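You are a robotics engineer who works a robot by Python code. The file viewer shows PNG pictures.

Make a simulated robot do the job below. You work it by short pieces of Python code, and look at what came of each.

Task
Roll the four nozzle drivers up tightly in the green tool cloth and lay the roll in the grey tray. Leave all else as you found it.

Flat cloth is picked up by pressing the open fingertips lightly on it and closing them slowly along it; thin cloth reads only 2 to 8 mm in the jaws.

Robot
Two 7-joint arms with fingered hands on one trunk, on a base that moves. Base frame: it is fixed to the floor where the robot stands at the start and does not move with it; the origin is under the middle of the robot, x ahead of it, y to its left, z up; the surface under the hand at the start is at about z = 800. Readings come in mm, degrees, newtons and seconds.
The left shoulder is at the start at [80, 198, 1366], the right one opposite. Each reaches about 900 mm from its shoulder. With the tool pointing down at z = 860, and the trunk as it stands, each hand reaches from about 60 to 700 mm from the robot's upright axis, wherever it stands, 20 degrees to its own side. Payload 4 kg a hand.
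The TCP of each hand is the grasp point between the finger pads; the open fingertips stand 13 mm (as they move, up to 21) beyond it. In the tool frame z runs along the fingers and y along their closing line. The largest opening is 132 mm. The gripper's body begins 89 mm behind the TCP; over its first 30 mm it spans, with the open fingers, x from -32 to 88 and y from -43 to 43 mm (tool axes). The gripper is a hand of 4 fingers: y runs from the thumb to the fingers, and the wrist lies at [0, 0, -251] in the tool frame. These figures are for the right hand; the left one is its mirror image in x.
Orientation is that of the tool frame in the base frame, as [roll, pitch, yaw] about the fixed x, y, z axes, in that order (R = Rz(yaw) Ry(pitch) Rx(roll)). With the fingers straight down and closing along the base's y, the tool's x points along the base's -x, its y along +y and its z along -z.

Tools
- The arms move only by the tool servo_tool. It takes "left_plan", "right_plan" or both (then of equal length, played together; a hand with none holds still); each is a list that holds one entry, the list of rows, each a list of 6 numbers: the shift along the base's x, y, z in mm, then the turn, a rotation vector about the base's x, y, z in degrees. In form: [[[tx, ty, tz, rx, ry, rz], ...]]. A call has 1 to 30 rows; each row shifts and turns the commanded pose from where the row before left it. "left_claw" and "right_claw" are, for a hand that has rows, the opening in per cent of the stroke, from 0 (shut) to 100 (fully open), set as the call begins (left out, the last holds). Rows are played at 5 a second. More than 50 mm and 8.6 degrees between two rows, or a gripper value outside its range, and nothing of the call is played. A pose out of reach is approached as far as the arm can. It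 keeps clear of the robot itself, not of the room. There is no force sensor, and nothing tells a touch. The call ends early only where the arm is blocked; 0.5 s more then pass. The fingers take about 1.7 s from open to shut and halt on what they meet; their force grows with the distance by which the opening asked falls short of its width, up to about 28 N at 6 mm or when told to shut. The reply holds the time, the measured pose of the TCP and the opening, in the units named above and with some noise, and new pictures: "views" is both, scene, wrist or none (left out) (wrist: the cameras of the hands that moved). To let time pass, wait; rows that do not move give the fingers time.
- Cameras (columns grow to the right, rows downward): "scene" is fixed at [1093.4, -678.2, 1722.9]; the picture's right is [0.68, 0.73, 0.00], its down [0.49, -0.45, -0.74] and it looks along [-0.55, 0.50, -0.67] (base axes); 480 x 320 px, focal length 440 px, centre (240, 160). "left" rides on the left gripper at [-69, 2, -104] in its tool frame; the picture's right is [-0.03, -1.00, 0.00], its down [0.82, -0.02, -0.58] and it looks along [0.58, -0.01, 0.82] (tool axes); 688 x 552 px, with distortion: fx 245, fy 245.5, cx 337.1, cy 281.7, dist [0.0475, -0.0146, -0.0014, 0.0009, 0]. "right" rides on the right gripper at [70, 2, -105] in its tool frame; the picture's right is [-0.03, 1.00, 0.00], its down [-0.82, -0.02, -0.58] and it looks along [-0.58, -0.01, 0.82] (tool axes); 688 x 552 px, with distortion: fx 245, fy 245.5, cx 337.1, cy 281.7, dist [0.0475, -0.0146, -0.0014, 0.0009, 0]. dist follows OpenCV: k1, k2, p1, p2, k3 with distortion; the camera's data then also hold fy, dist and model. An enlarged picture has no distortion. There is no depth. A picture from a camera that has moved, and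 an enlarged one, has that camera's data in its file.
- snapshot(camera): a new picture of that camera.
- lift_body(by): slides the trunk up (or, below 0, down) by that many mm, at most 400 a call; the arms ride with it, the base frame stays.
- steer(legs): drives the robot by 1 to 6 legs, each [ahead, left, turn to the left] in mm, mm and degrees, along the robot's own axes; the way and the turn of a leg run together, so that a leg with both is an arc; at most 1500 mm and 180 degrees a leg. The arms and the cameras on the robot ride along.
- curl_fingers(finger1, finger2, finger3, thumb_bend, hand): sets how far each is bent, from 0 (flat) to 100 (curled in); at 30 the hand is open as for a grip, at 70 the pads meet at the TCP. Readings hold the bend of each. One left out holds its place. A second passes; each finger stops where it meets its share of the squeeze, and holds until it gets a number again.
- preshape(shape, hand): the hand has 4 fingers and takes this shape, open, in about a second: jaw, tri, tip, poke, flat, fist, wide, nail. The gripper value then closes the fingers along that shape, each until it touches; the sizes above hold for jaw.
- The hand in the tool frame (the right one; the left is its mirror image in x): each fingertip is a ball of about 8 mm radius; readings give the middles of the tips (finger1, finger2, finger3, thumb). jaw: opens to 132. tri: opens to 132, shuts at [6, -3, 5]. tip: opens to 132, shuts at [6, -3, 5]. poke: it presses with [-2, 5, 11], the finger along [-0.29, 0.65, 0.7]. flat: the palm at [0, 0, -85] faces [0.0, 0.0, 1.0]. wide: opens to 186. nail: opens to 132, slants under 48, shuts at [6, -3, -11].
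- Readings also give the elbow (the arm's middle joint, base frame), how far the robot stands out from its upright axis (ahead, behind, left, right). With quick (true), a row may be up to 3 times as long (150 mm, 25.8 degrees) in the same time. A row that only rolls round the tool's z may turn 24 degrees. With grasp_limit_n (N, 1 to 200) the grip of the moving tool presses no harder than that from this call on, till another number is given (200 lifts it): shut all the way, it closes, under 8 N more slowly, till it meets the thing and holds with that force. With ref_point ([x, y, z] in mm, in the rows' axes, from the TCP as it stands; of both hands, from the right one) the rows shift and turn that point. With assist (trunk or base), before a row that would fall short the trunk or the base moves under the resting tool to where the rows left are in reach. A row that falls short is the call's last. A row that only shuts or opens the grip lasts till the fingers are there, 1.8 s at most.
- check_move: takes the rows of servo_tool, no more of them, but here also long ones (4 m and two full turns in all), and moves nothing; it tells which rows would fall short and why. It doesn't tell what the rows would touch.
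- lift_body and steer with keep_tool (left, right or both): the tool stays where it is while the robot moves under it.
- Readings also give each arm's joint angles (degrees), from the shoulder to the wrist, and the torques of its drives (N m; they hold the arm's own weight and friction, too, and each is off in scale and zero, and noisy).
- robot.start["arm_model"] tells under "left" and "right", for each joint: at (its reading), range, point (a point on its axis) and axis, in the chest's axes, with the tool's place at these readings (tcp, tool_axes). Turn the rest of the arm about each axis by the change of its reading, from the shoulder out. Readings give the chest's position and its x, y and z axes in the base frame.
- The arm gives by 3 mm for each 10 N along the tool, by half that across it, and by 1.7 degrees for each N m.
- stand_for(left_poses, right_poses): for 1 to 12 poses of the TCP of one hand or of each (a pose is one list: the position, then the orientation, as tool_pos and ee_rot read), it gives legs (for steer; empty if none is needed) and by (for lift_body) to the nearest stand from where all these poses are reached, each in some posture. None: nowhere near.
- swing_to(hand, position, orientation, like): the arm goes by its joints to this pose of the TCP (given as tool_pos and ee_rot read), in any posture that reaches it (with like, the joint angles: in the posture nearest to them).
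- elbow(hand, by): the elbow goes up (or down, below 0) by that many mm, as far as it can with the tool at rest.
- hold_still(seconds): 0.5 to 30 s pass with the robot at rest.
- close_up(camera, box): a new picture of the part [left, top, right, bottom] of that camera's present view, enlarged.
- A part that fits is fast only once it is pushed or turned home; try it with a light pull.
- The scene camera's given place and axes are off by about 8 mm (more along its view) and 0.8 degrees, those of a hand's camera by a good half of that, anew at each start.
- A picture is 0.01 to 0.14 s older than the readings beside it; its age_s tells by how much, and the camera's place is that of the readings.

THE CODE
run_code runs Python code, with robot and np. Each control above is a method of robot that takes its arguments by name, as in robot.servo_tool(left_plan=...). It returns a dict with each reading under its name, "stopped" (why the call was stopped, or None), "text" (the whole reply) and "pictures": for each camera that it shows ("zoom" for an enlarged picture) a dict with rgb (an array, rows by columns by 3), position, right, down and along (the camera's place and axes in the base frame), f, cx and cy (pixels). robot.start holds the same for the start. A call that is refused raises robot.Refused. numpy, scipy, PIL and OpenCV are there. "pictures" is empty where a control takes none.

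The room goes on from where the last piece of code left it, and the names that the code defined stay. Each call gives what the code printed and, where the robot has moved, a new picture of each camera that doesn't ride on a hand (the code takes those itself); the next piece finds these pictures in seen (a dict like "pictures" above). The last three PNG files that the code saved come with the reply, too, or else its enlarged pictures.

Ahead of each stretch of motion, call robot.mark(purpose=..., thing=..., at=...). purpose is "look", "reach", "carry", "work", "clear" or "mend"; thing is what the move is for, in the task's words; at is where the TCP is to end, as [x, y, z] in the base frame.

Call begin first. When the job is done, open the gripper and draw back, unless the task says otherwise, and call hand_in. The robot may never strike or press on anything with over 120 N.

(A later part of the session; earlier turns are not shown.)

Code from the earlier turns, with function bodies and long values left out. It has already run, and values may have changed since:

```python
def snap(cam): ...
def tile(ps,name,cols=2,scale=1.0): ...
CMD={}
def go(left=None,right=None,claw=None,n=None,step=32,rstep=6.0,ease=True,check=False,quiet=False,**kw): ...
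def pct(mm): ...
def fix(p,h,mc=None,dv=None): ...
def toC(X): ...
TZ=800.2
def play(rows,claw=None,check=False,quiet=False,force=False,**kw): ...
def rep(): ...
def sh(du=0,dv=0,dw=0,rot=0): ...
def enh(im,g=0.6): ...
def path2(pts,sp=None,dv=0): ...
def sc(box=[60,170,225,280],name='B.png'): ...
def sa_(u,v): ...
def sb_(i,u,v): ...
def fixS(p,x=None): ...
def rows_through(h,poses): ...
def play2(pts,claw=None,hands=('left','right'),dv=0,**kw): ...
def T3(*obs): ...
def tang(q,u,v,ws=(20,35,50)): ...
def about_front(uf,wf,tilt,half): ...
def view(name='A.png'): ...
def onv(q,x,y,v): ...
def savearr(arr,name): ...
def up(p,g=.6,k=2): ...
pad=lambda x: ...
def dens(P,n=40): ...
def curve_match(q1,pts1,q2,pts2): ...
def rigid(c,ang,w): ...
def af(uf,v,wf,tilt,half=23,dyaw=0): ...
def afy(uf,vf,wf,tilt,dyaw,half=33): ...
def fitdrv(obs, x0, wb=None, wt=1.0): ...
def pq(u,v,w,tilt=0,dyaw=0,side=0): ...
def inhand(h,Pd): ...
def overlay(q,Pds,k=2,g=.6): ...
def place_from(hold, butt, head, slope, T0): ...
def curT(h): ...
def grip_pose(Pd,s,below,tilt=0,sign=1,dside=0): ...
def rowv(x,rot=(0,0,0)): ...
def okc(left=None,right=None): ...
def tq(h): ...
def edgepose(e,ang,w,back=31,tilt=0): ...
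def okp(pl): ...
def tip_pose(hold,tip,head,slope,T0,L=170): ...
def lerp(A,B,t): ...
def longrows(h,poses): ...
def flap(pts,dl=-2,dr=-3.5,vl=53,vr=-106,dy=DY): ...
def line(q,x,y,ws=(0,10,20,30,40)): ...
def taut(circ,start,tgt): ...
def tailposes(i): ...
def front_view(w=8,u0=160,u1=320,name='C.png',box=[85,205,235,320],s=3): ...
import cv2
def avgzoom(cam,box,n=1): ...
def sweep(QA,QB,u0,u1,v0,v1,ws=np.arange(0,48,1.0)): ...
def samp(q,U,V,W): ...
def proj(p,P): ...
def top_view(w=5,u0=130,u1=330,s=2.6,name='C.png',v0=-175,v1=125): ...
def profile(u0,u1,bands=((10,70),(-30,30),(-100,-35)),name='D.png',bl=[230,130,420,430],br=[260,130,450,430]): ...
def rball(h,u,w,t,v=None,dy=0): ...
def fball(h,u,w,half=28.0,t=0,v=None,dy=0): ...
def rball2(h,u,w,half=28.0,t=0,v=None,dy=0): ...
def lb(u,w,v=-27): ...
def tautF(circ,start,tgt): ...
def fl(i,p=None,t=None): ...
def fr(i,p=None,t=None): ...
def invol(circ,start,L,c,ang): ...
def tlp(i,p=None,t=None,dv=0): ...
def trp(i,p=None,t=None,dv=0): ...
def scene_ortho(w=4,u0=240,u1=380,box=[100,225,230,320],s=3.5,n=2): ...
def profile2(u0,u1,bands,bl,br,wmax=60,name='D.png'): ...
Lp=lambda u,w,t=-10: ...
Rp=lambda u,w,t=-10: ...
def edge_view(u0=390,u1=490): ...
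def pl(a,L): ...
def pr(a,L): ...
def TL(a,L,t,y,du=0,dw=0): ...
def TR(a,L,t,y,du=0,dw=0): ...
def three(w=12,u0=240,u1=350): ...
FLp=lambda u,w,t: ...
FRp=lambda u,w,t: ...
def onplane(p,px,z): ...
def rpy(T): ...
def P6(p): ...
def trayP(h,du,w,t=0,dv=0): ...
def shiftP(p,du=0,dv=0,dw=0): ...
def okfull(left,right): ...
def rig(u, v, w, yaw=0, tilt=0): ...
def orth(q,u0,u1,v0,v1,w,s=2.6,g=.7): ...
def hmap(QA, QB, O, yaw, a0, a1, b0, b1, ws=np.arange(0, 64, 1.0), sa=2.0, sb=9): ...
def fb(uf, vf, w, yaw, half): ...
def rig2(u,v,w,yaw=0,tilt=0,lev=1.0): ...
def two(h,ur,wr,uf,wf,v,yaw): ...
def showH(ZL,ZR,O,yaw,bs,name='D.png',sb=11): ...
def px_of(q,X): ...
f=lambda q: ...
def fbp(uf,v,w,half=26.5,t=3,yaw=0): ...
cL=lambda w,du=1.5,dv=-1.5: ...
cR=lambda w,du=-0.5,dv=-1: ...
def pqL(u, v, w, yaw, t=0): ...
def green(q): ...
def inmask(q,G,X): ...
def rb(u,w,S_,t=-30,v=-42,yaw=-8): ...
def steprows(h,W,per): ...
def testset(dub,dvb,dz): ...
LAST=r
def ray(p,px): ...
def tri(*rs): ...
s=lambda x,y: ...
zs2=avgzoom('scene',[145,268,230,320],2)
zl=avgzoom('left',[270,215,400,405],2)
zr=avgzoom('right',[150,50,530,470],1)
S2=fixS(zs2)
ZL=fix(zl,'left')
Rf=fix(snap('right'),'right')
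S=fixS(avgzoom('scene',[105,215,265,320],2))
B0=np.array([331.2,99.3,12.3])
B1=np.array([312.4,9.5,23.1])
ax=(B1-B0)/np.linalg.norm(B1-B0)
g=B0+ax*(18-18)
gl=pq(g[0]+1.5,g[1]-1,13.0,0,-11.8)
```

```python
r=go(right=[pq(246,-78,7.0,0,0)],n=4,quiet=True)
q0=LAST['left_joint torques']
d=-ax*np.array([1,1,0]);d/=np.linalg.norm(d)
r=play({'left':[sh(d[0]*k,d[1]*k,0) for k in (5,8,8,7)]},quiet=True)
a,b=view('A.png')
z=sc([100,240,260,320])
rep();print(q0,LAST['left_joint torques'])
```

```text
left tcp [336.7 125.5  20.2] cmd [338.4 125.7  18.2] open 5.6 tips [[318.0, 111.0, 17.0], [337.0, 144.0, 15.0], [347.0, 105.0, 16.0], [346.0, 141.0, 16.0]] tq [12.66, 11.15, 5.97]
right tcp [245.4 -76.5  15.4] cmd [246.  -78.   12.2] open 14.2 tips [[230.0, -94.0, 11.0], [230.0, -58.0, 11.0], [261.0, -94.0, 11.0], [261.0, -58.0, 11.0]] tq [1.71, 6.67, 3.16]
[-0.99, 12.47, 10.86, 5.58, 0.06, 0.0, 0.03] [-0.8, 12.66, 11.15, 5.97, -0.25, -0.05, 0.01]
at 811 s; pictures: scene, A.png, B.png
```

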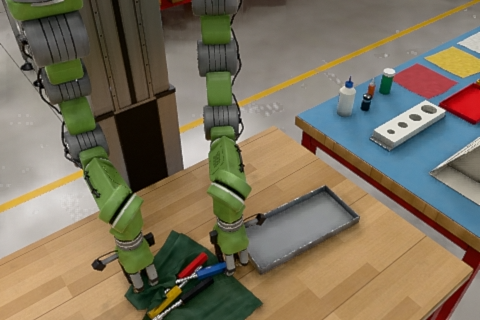

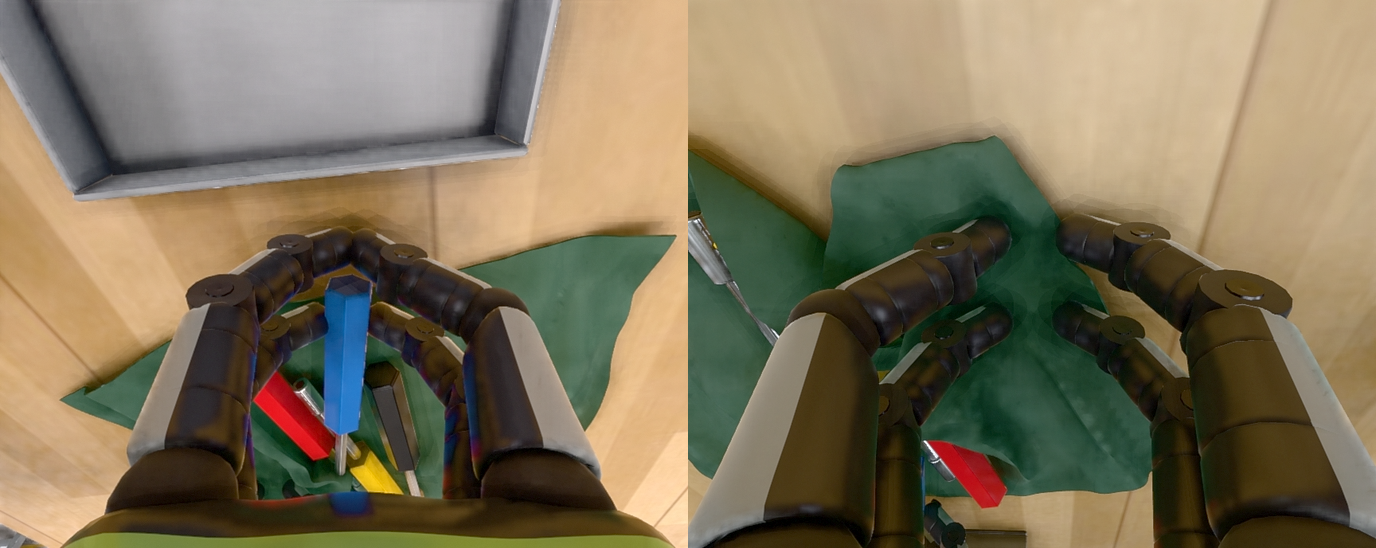

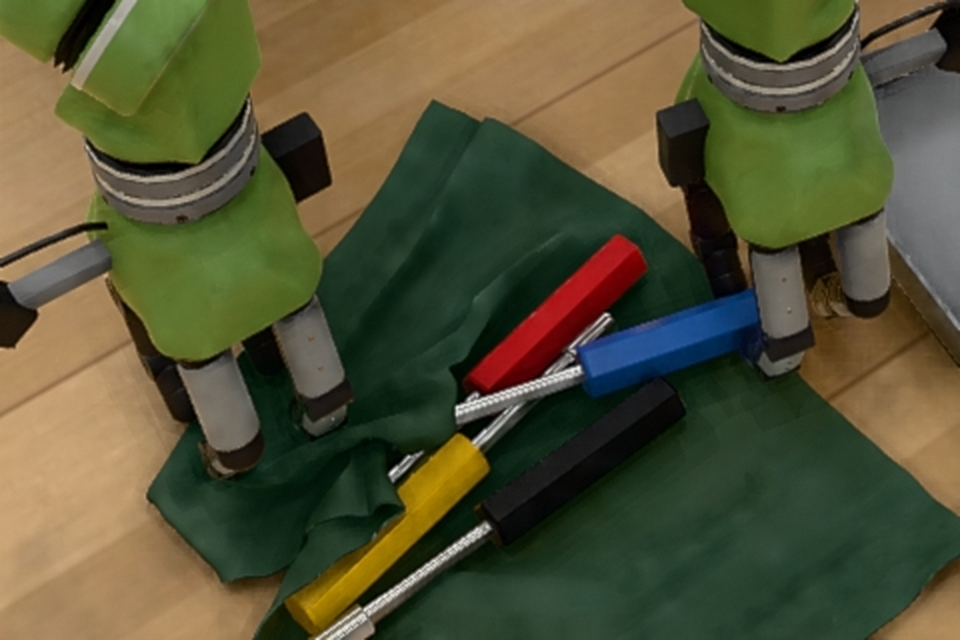

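```python
r=play({'left':[sh(d[0]*k,d[1]*k,0) for k in (4,4,4)],'right':[sh(-1.5,-4,0)]*3},quiet=True)
a,b=view('A.png')
z=sc([100,240,260,320])
rep();print(q0,LAST['left_joint torques'])
```

```text
left tcp [339.6 135.4  18.7] cmd [340.9 137.5  18.2] open 5.6 tips [[321.0, 121.0, 15.0], [340.0, 154.0, 13.0], [350.0, 114.0, 14.0], [349.0, 151.0, 14.0]] tq [12.23, 10.92, 5.5]
right tcp [240.1 -88.2  13. ] cmd [241.5 -90.   12.2] open 10.7 tips [[232.0, -107.0, 10.0], [233.0, -70.0, 9.0], [250.0, -106.0, 9.0], [248.0, -70.0, 10.0]] tq [2.27, 7.4, 3.98]
[-0.99, 12.47, 10.86, 5.58, 0.06, 0.0, 0.03] [-0.27, 12.23, 10.92, 5.5, -0.57, -0.33, 0.09]
at 813 s; pictures: scene, A.png, B.png
```

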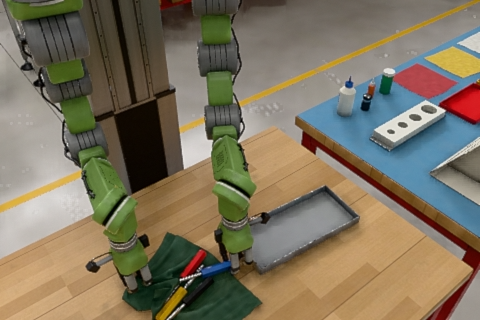

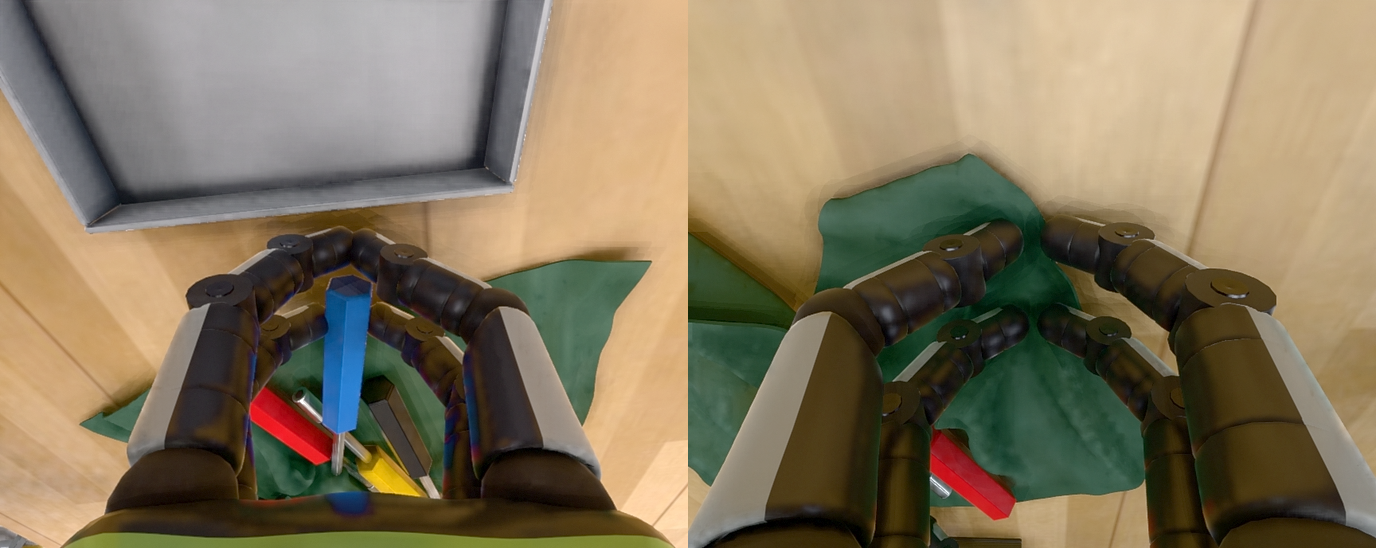

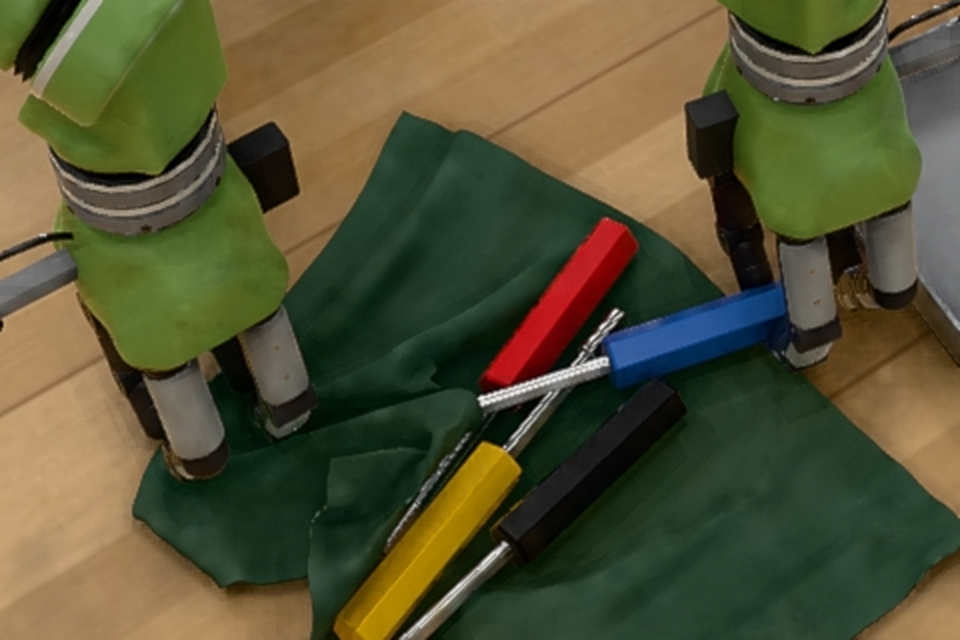

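```python
r=play({'right':[sh(0,0,-2.5)]+[sh()]*4,'left':[sh(0,0,6),sh(1,2,8),sh(1,4,6),sh(1,5,2),sh(1,5,0)]},quiet=True)
a,b=view('A.png')
z=sc([100,240,260,320])
rep();print(q0,LAST['left_joint torques'])
```

```text
left tcp [342.9 152.4  41.3] cmd [344.9 153.5  40.2] open 5.6 tips [[324.0, 138.0, 38.0], [343.0, 171.0, 36.0], [353.0, 131.0, 37.0], [352.0, 168.0, 37.0]] tq [11.14, 11.88, 5.76]
right tcp [240.6 -87.8  13.8] cmd [241.5 -90.    9.7] open 11.2 tips [[230.0, -106.0, 10.0], [232.0, -70.0, 10.0], [253.0, -107.0, 10.0], [251.0, -70.0, 9.0]] tq [0.04, 5.05, 1.95]
[-0.99, 12.47, 10.86, 5.58, 0.06, 0.0, 0.03] [1.4, 11.14, 11.88, 5.76, -0.9, -0.43, -0.04]
at 815 s; pictures: scene, A.png, B.png
```

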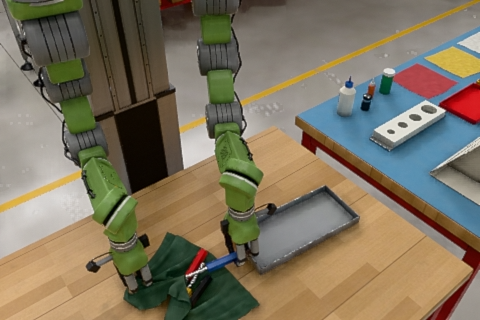

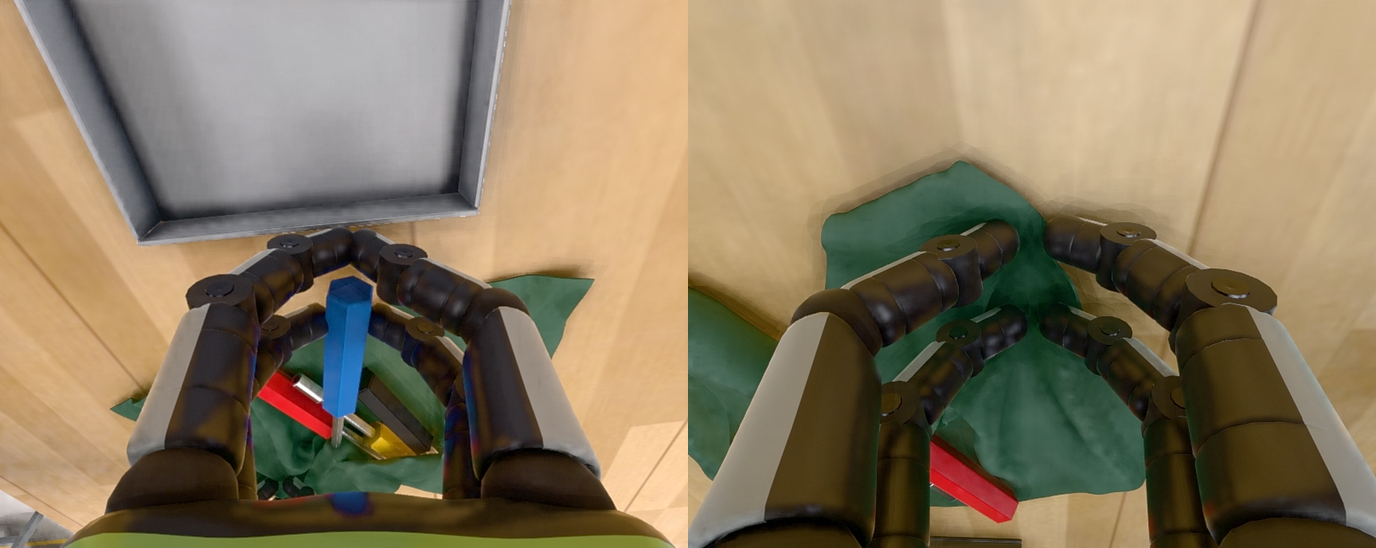

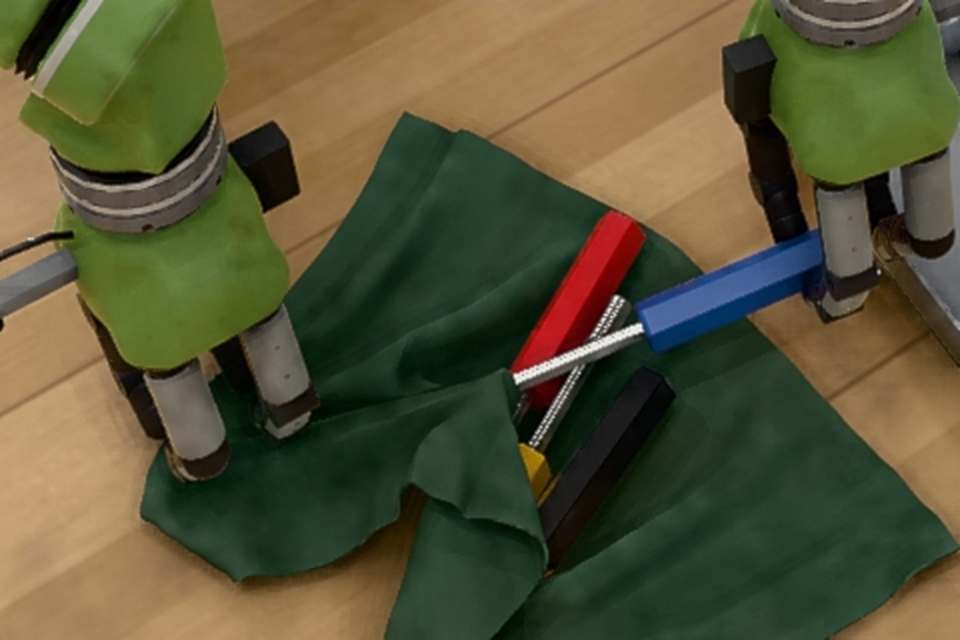

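```python
for i in range(2):
    r=play({'left':[sh(1.5,4,0.5),sh(1.5,4,0.5)]},quiet=True)
    print(LAST['left_joint torques'],np.round(toC(LAST['left_tool_pos'])-toC(CMD['left'][0]),1))
    if abs(LAST['left_joint torques'][4])<0.4 : break
a,b=view('A.png')
z=sc([100,240,260,320])
rep()
```

```text
[0.98, 10.89, 11.1, 5.67, -0.85, -0.42, -0.02] [-2.5 -0.6  0.8]
[1.02, 11.52, 11.81, 5.86, -0.83, -0.46, 0.01] [-1.9 -1.5  1.1]
left tcp [349.  168.   43.3] cmd [350.9 169.5  42.2] open 5.6 tips [[331.0, 153.0, 40.0], [349.0, 187.0, 38.0], [359.0, 147.0, 39.0], [358.0, 184.0, 39.0]] tq [11.52, 11.81, 5.86]
right tcp [240.7 -87.7  13.9] cmd [241.5 -90.    9.7] open 11.3 tips [[229.0, -106.0, 9.0], [231.0, -69.0, 10.0], [254.0, -106.0, 10.0], [251.0, -70.0, 9.0]] tq [-0.06, 4.56, 2.04]
at 817 s; pictures: scene, A.png, B.png
```

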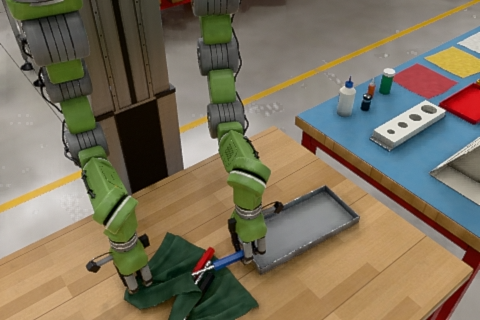

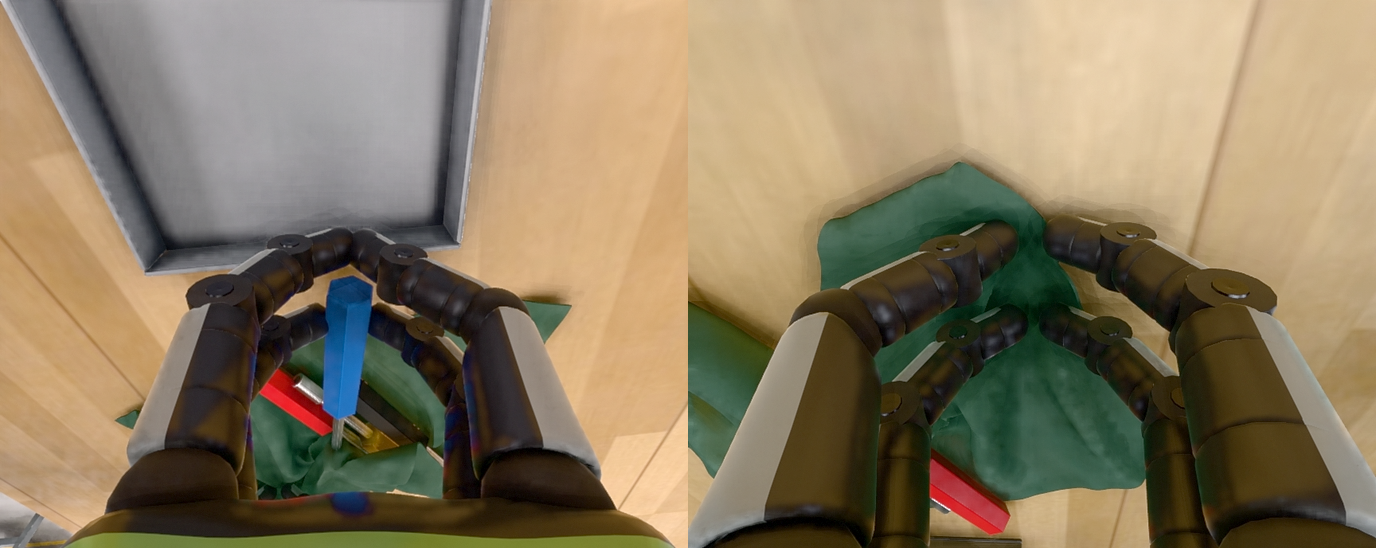

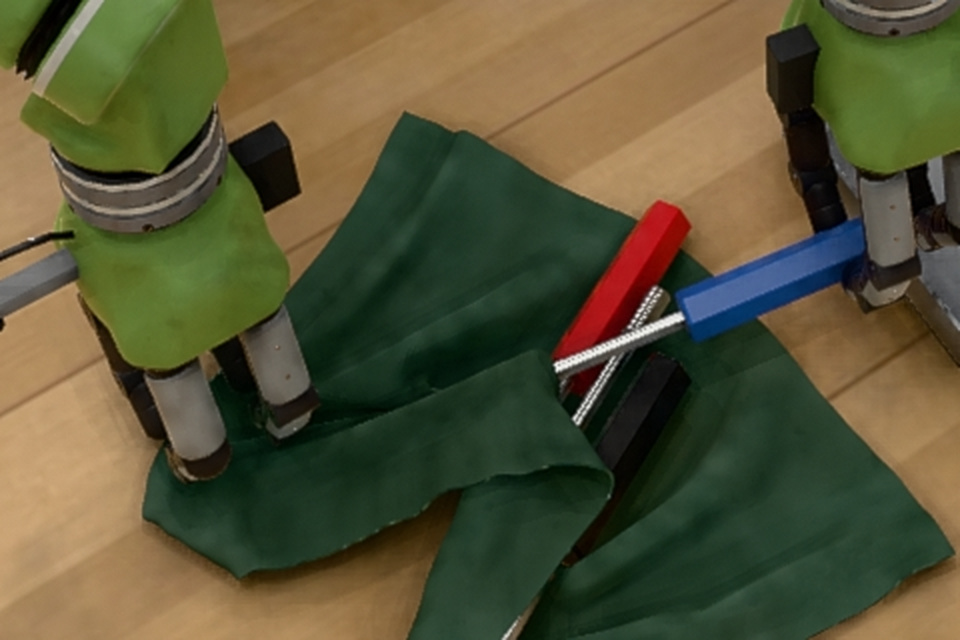

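```python
r=play({'right':[sh(0,0,1.5)]+[sh()]*5},claw={'right':0},quiet=True,grasp_limit_n=26)
a,b=view('A.png')
z=sc([100,240,260,320])
rep();print(LAST['right_joint torques'],LAST['left_joint torques'])
```

```text
left tcp [349.  167.6  42.8] cmd [350.9 169.5  42.2] open 5.6 tips [[331.0, 153.0, 39.0], [349.0, 187.0, 38.0], [359.0, 147.0, 38.0], [359.0, 183.0, 38.0]] tq [11.49, 11.35, 5.46]
right tcp [241.4 -88.7  11.5] cmd [241.5 -90.   11.2] open 6.2 tips [[238.0, -106.0, 9.0], [238.0, -71.0, 10.0], [246.0, -107.0, 9.0], [245.0, -70.0, 10.0]] tq [1.59, 6.69, 3.57]
[0.27, 1.59, 6.69, 3.57, -0.22, 0.02, 0.19] [-0.24, 11.49, 11.35, 5.46, -0.23, -0.1, -0.02]
at 819 s; pictures: scene, A.png, B.png
```

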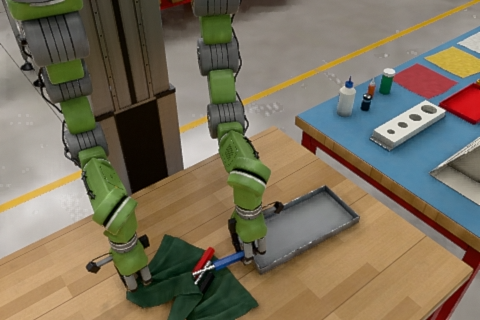

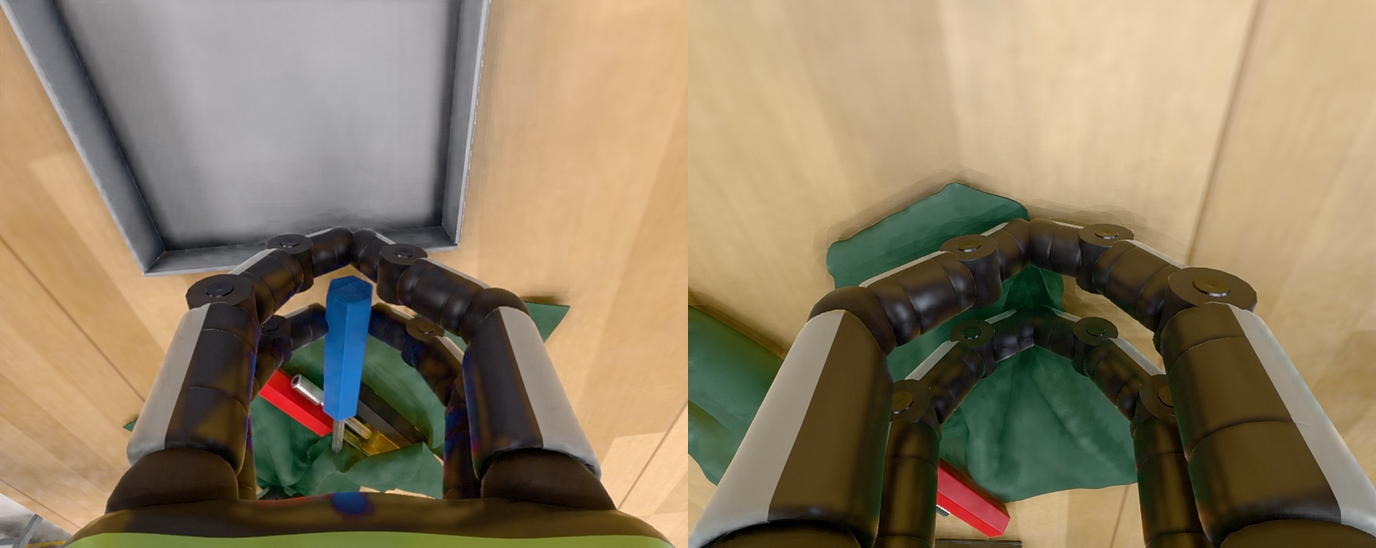

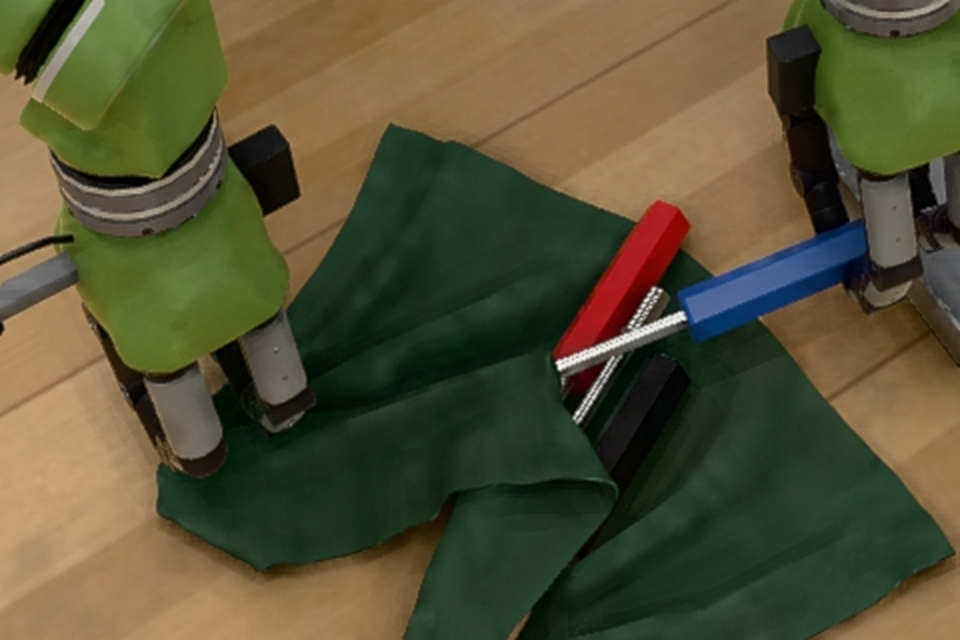

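```python
r=play({'right':[sh(-1,-3,5),sh(-3,-6,2),sh(-3,-6,0),sh(-3,-6,0)]},quiet=True)
print(LAST['left_joint torques'],LAST['right_joint torques'],LAST['right_opening'])
a,b=view('A.png')
z=sc([100,240,260,320])
rep()
```

```text
[0.06, 11.54, 11.43, 5.86, -0.44, -0.24, -0.02] [0.69, 2.17, 8.67, 5.48, -0.61, -0.08, 0.12] 5.1
left tcp [348.9 167.2  42.7] cmd [350.9 169.5  42.2] open 5.6 tips [[331.0, 153.0, 39.0], [349.0, 186.0, 38.0], [359.0, 146.0, 38.0], [358.0, 183.0, 38.0]] tq [11.54, 11.43, 5.86]
right tcp [ 229.6 -109.2   17.7] cmd [ 231.5 -111.    18.2] open 5.1 tips [[226.0, -127.0, 15.0], [234.0, -126.0, 15.0], [227.0, -92.0, 16.0], [234.0, -91.0, 16.0]] tq [2.17, 8.67, 5.48]
at 820 s; pictures: scene, A.png, B.png
```

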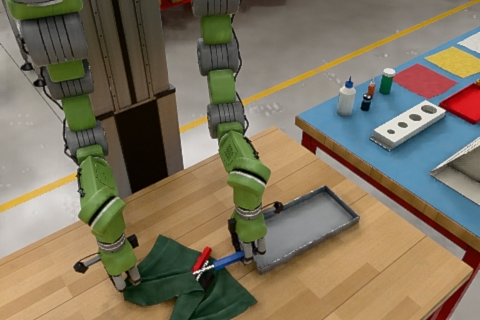

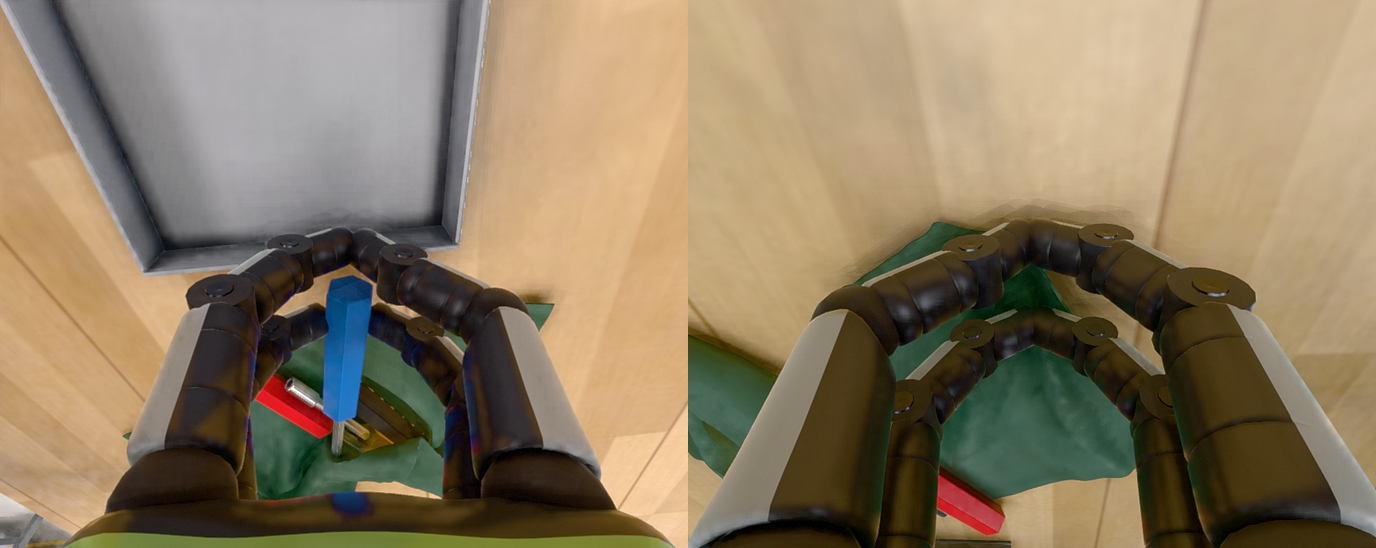

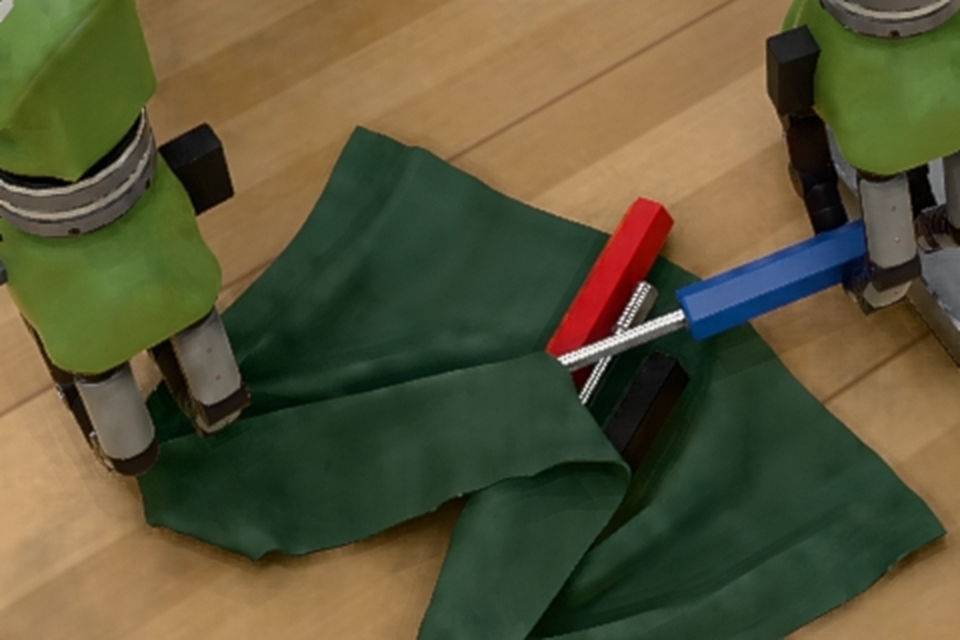

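```python
for i in range(3):
    r=play({'right':[sh(-3.5,-3.8,0),sh(-3.5,-3.8,0)]},quiet=True)
    print(LAST['left_joint torques'],LAST['right_joint torques'],LAST['right_opening'],np.round(toC(LAST['left_tool_pos']),1))
    if abs(LAST['left_joint torques'][4])>2.6 or (i>0 and abs(LAST['left_joint torques'][4])<0.3): break
a,b=view('A.png')
z=sc([90,240,250,320])
rep()
```

```text
[0.19, 12.15, 11.3, 5.63, -0.32, -0.13, -0.01] [-0.29, 2.64, 8.44, 5.41, -0.52, -0.22, 0.25] 4.2 [349.  167.4  42.7]
[0.09, 11.94, 11.05, 5.8, -0.32, -0.21, -0.02] [-0.1, 2.07, 8.45, 5.22, -0.5, -0.17, 0.24] 4.2 [348.9 167.4  42.7]
[0.72, 11.83, 11.55, 5.39, -0.55, -0.33, -0.01] [0.55, 1.32, 8.31, 5.19, -0.77, -0.35, 0.12] 4.2 [348.6 167.1  42.6]
left tcp [348.6 167.1  42.6] cmd [350.9 169.5  42.2] open 5.6 tips [[331.0, 151.0, 39.0], [349.0, 186.0, 37.0], [359.0, 146.0, 38.0], [358.0, 183.0, 38.0]] tq [11.83, 11.55, 5.39]
right tcp [ 207.8 -131.    17.2] cmd [ 210.5 -133.8   18.2] open 4.2 tips [[205.0, -113.0, 16.0], [213.0, -149.0, 15.0], [207.0, -149.0, 16.0], [212.0, -113.0, 15.0]] tq [1.32, 8.31, 5.19]
at 823 s; pictures: scene, A.png, B.png
```

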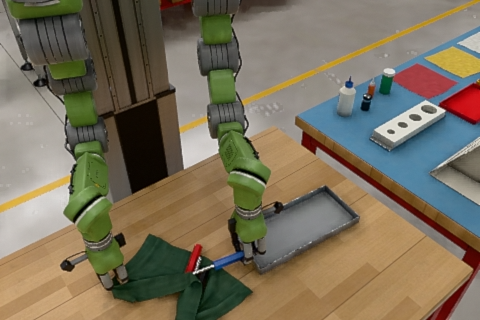

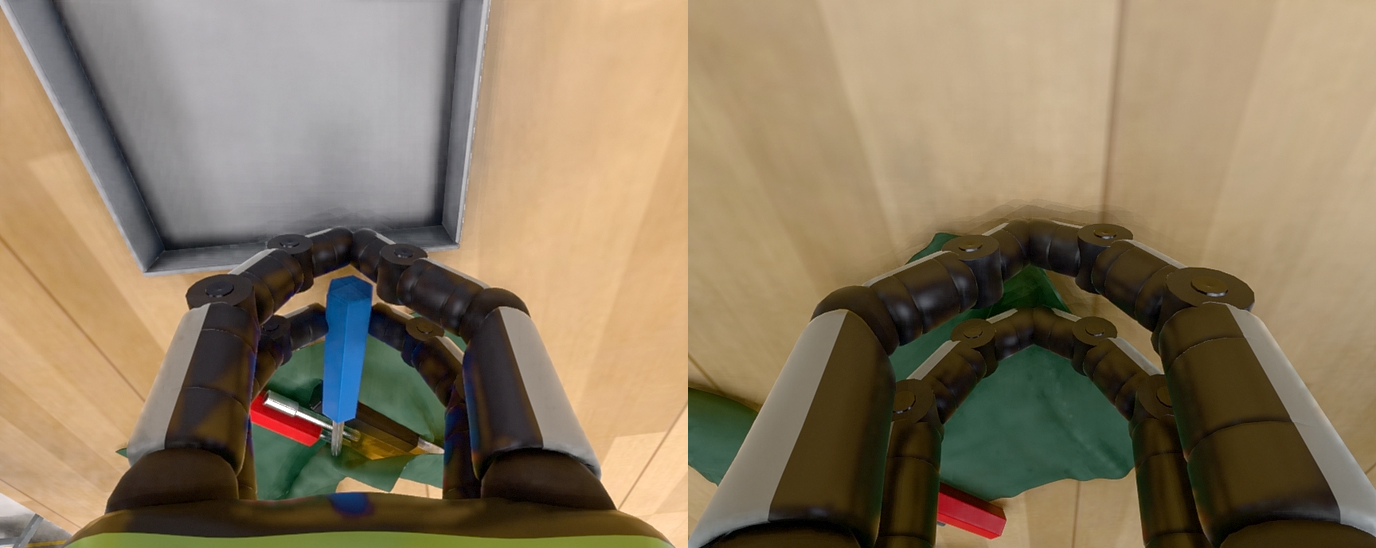

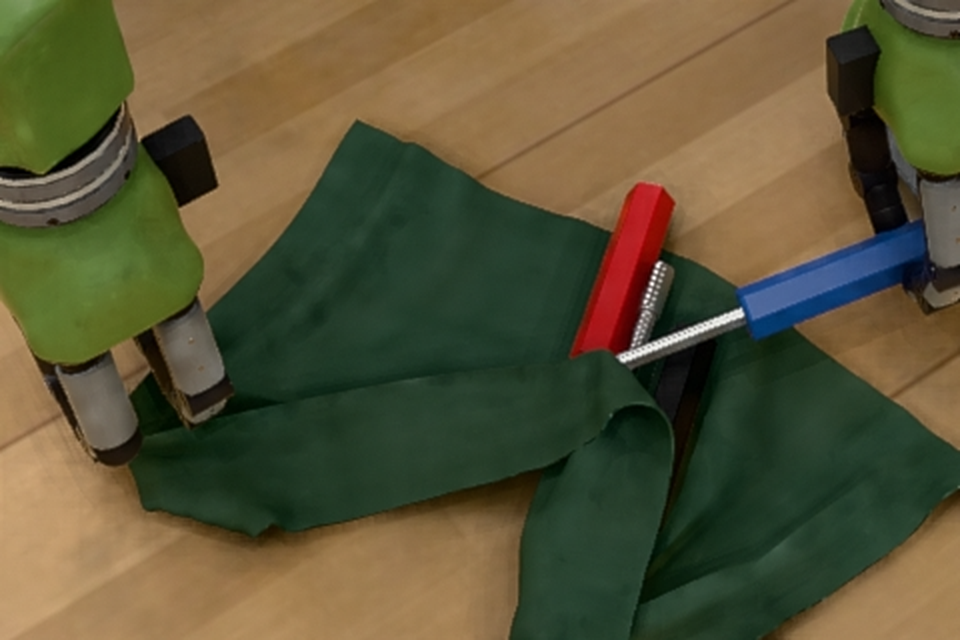

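```python
r=play({'right':[sh(-7,0,0)]*4,'left':[sh(0,-1,6)]*4},quiet=True)
print(LAST['left_joint torques'],LAST['right_joint torques'],LAST['right_opening'],np.round(toC(LAST['left_tool_pos']),1))
a,b=view('A.png')
z=sc([90,225,260,320])
rep()
```

```text
[-0.81, 12.35, 11.39, 5.51, 0.04, 0.0, 0.04] [-0.86, 1.45, 8.08, 4.8, -0.07, 0.09, 0.28] 2.9 [349.4 164.7  67.3]
left tcp [349.4 164.7  67.3] cmd [350.9 165.5  66.2] open 5.6 tips [[332.0, 150.0, 65.0], [350.0, 184.0, 62.0], [360.0, 144.0, 63.0], [359.0, 180.0, 63.0]] tq [12.35, 11.39, 5.51]
right tcp [ 181.5 -133.7   18. ] cmd [ 182.5 -133.8   18.2] open 2.9 tips [[179.0, -152.0, 16.0], [177.0, -116.0, 15.0], [188.0, -152.0, 15.0], [185.0, -117.0, 15.0]] tq [1.45, 8.08, 4.8]
at 827 s; pictures: scene, A.png, B.png
```

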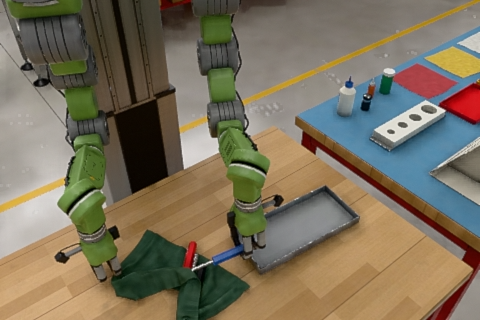

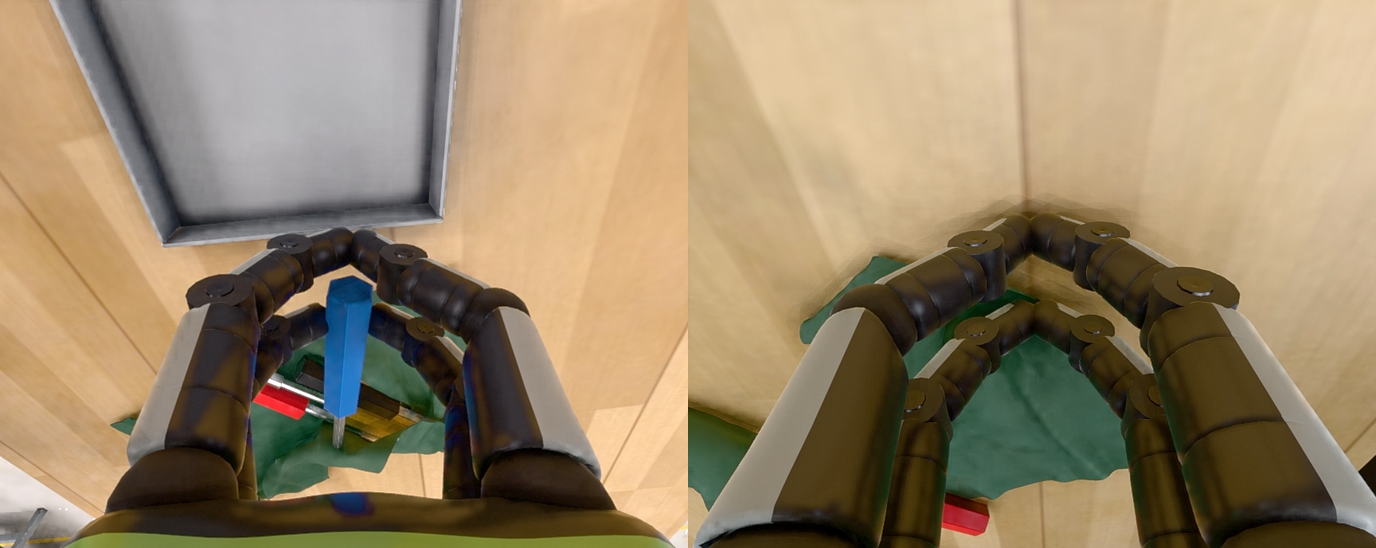

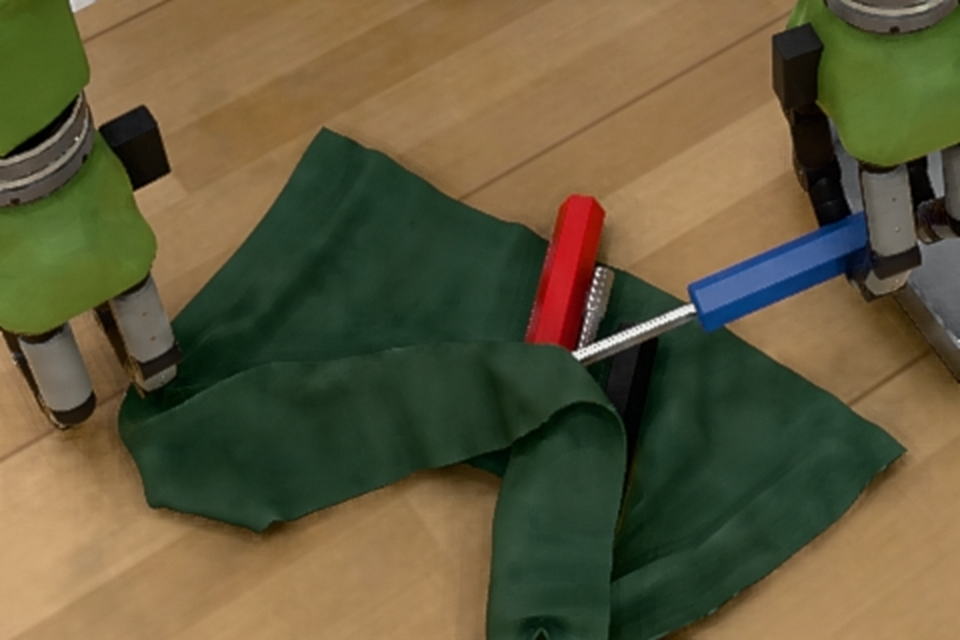

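```python
tp=pq(265,-65,95,0,-20)
robot.mark(purpose='mend',thing='green tool cloth caught on the blue socket',at=[float(x) for x in tp[0]])
r=go(right=[pq(190,-128,55,0,-5),tp],claw={'right':pct(40)},n=7,quiet=True)
a,b=view('A.png')
z=sc([90,225,260,320])
Lf=fix(snap('left'),'left');Rf=fix(snap('right'),'right');S=fixS(avgzoom('scene',[105,215,265,320],2))
savearr(np.hstack([orth(q,110,500,-190,150,2,1.5) for q in (Lf,Rf,S)]),'C.png')
rep()
```

```text
left tcp [349.7 164.7  67.6] cmd [350.9 165.5  66.2] open 5.6 tips [[333.0, 150.0, 65.0], [350.0, 184.0, 62.0], [360.0, 144.0, 63.0], [359.0, 180.0, 63.0]] tq [11.33, 11.95, 5.47]
right tcp [265.3 -65.5  98.3] cmd [265.  -65.  100.2] open 40.7 tips [[233.0, -73.0, 94.0], [245.0, -39.0, 94.0], [286.0, -92.0, 94.0], [297.0, -58.0, 94.0]] tq [3.87, 10.74, 5.66]
at 829 s; pictures: scene, A.png, B.png, C.png
```

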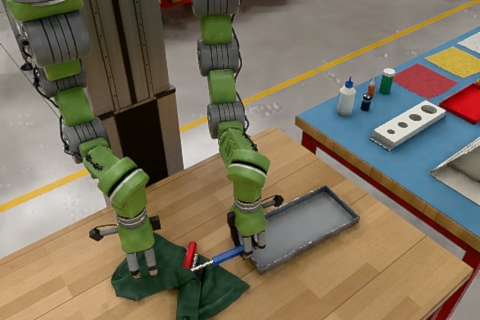

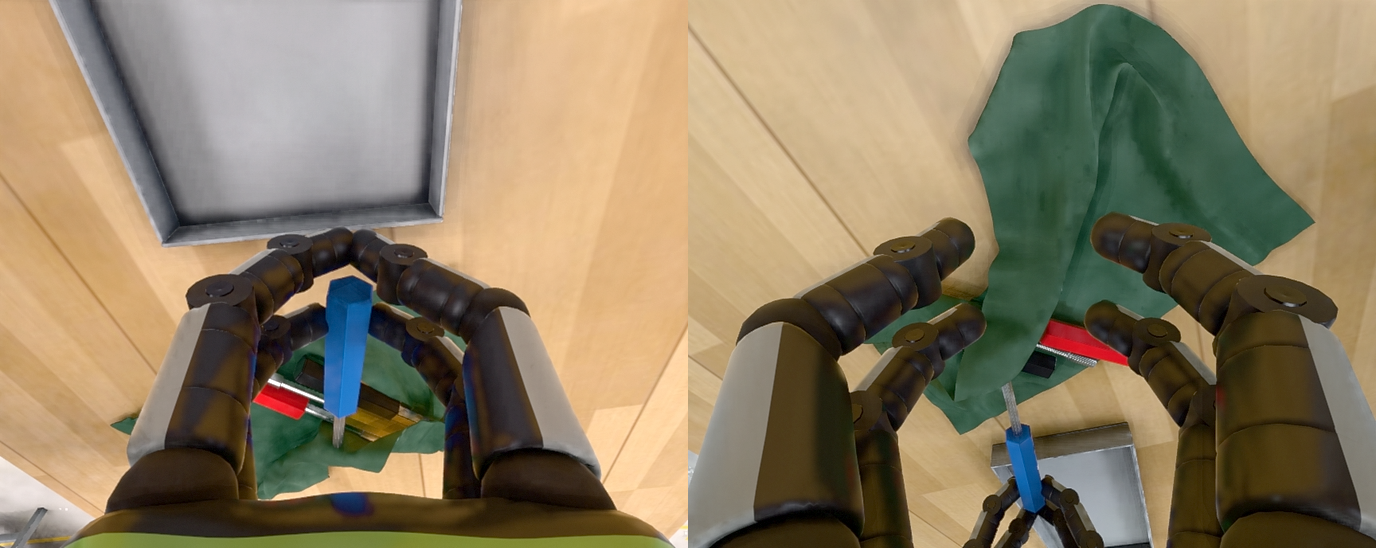

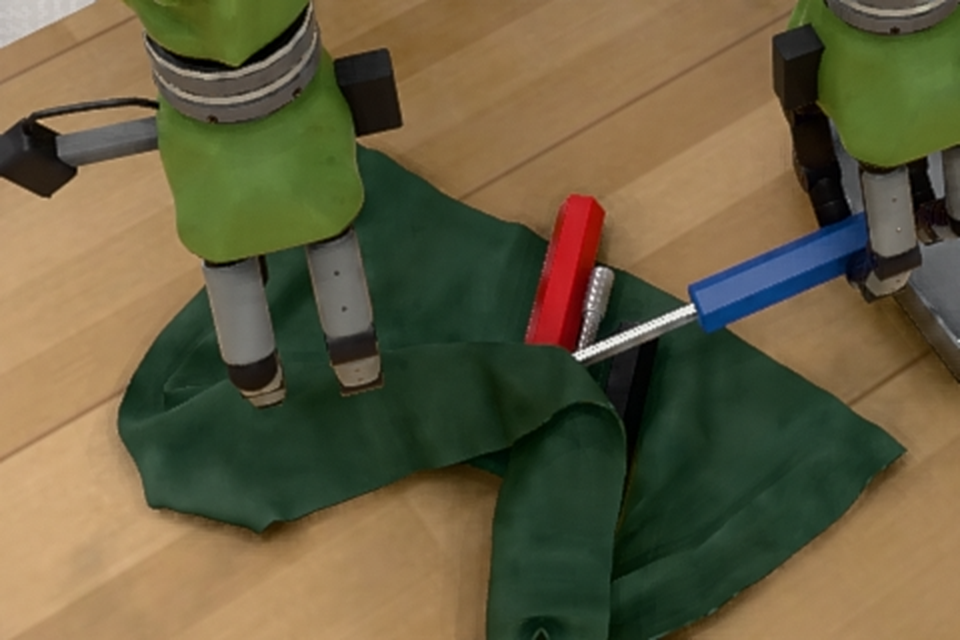

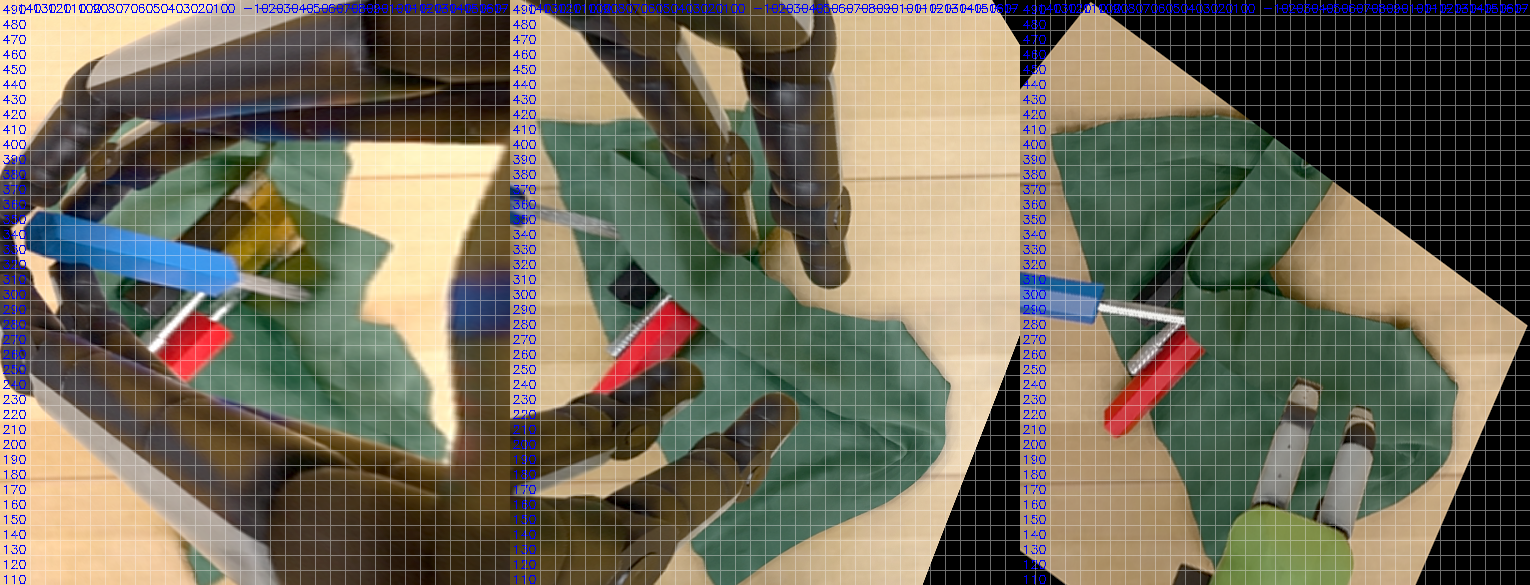

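```python
zs2=avgzoom('scene',[160,255,235,305],2);zl=avgzoom('left',[270,320,400,424],2);zr=avgzoom('right',[260,280,400,392],2)
savearr(cv2.resize(enh(zs2['rgb'].clip(0,255),.6),None,fx=2,fy=2,interpolation=cv2.INTER_CUBIC),'B.png')
tile([enh(zl['rgb'].clip(0,255),.6).astype(np.uint8),enh(zr['rgb'].clip(0,255),.6).astype(np.uint8)],'A.png')
```

```text
at 829 s; pictures: B.png, A.png
```

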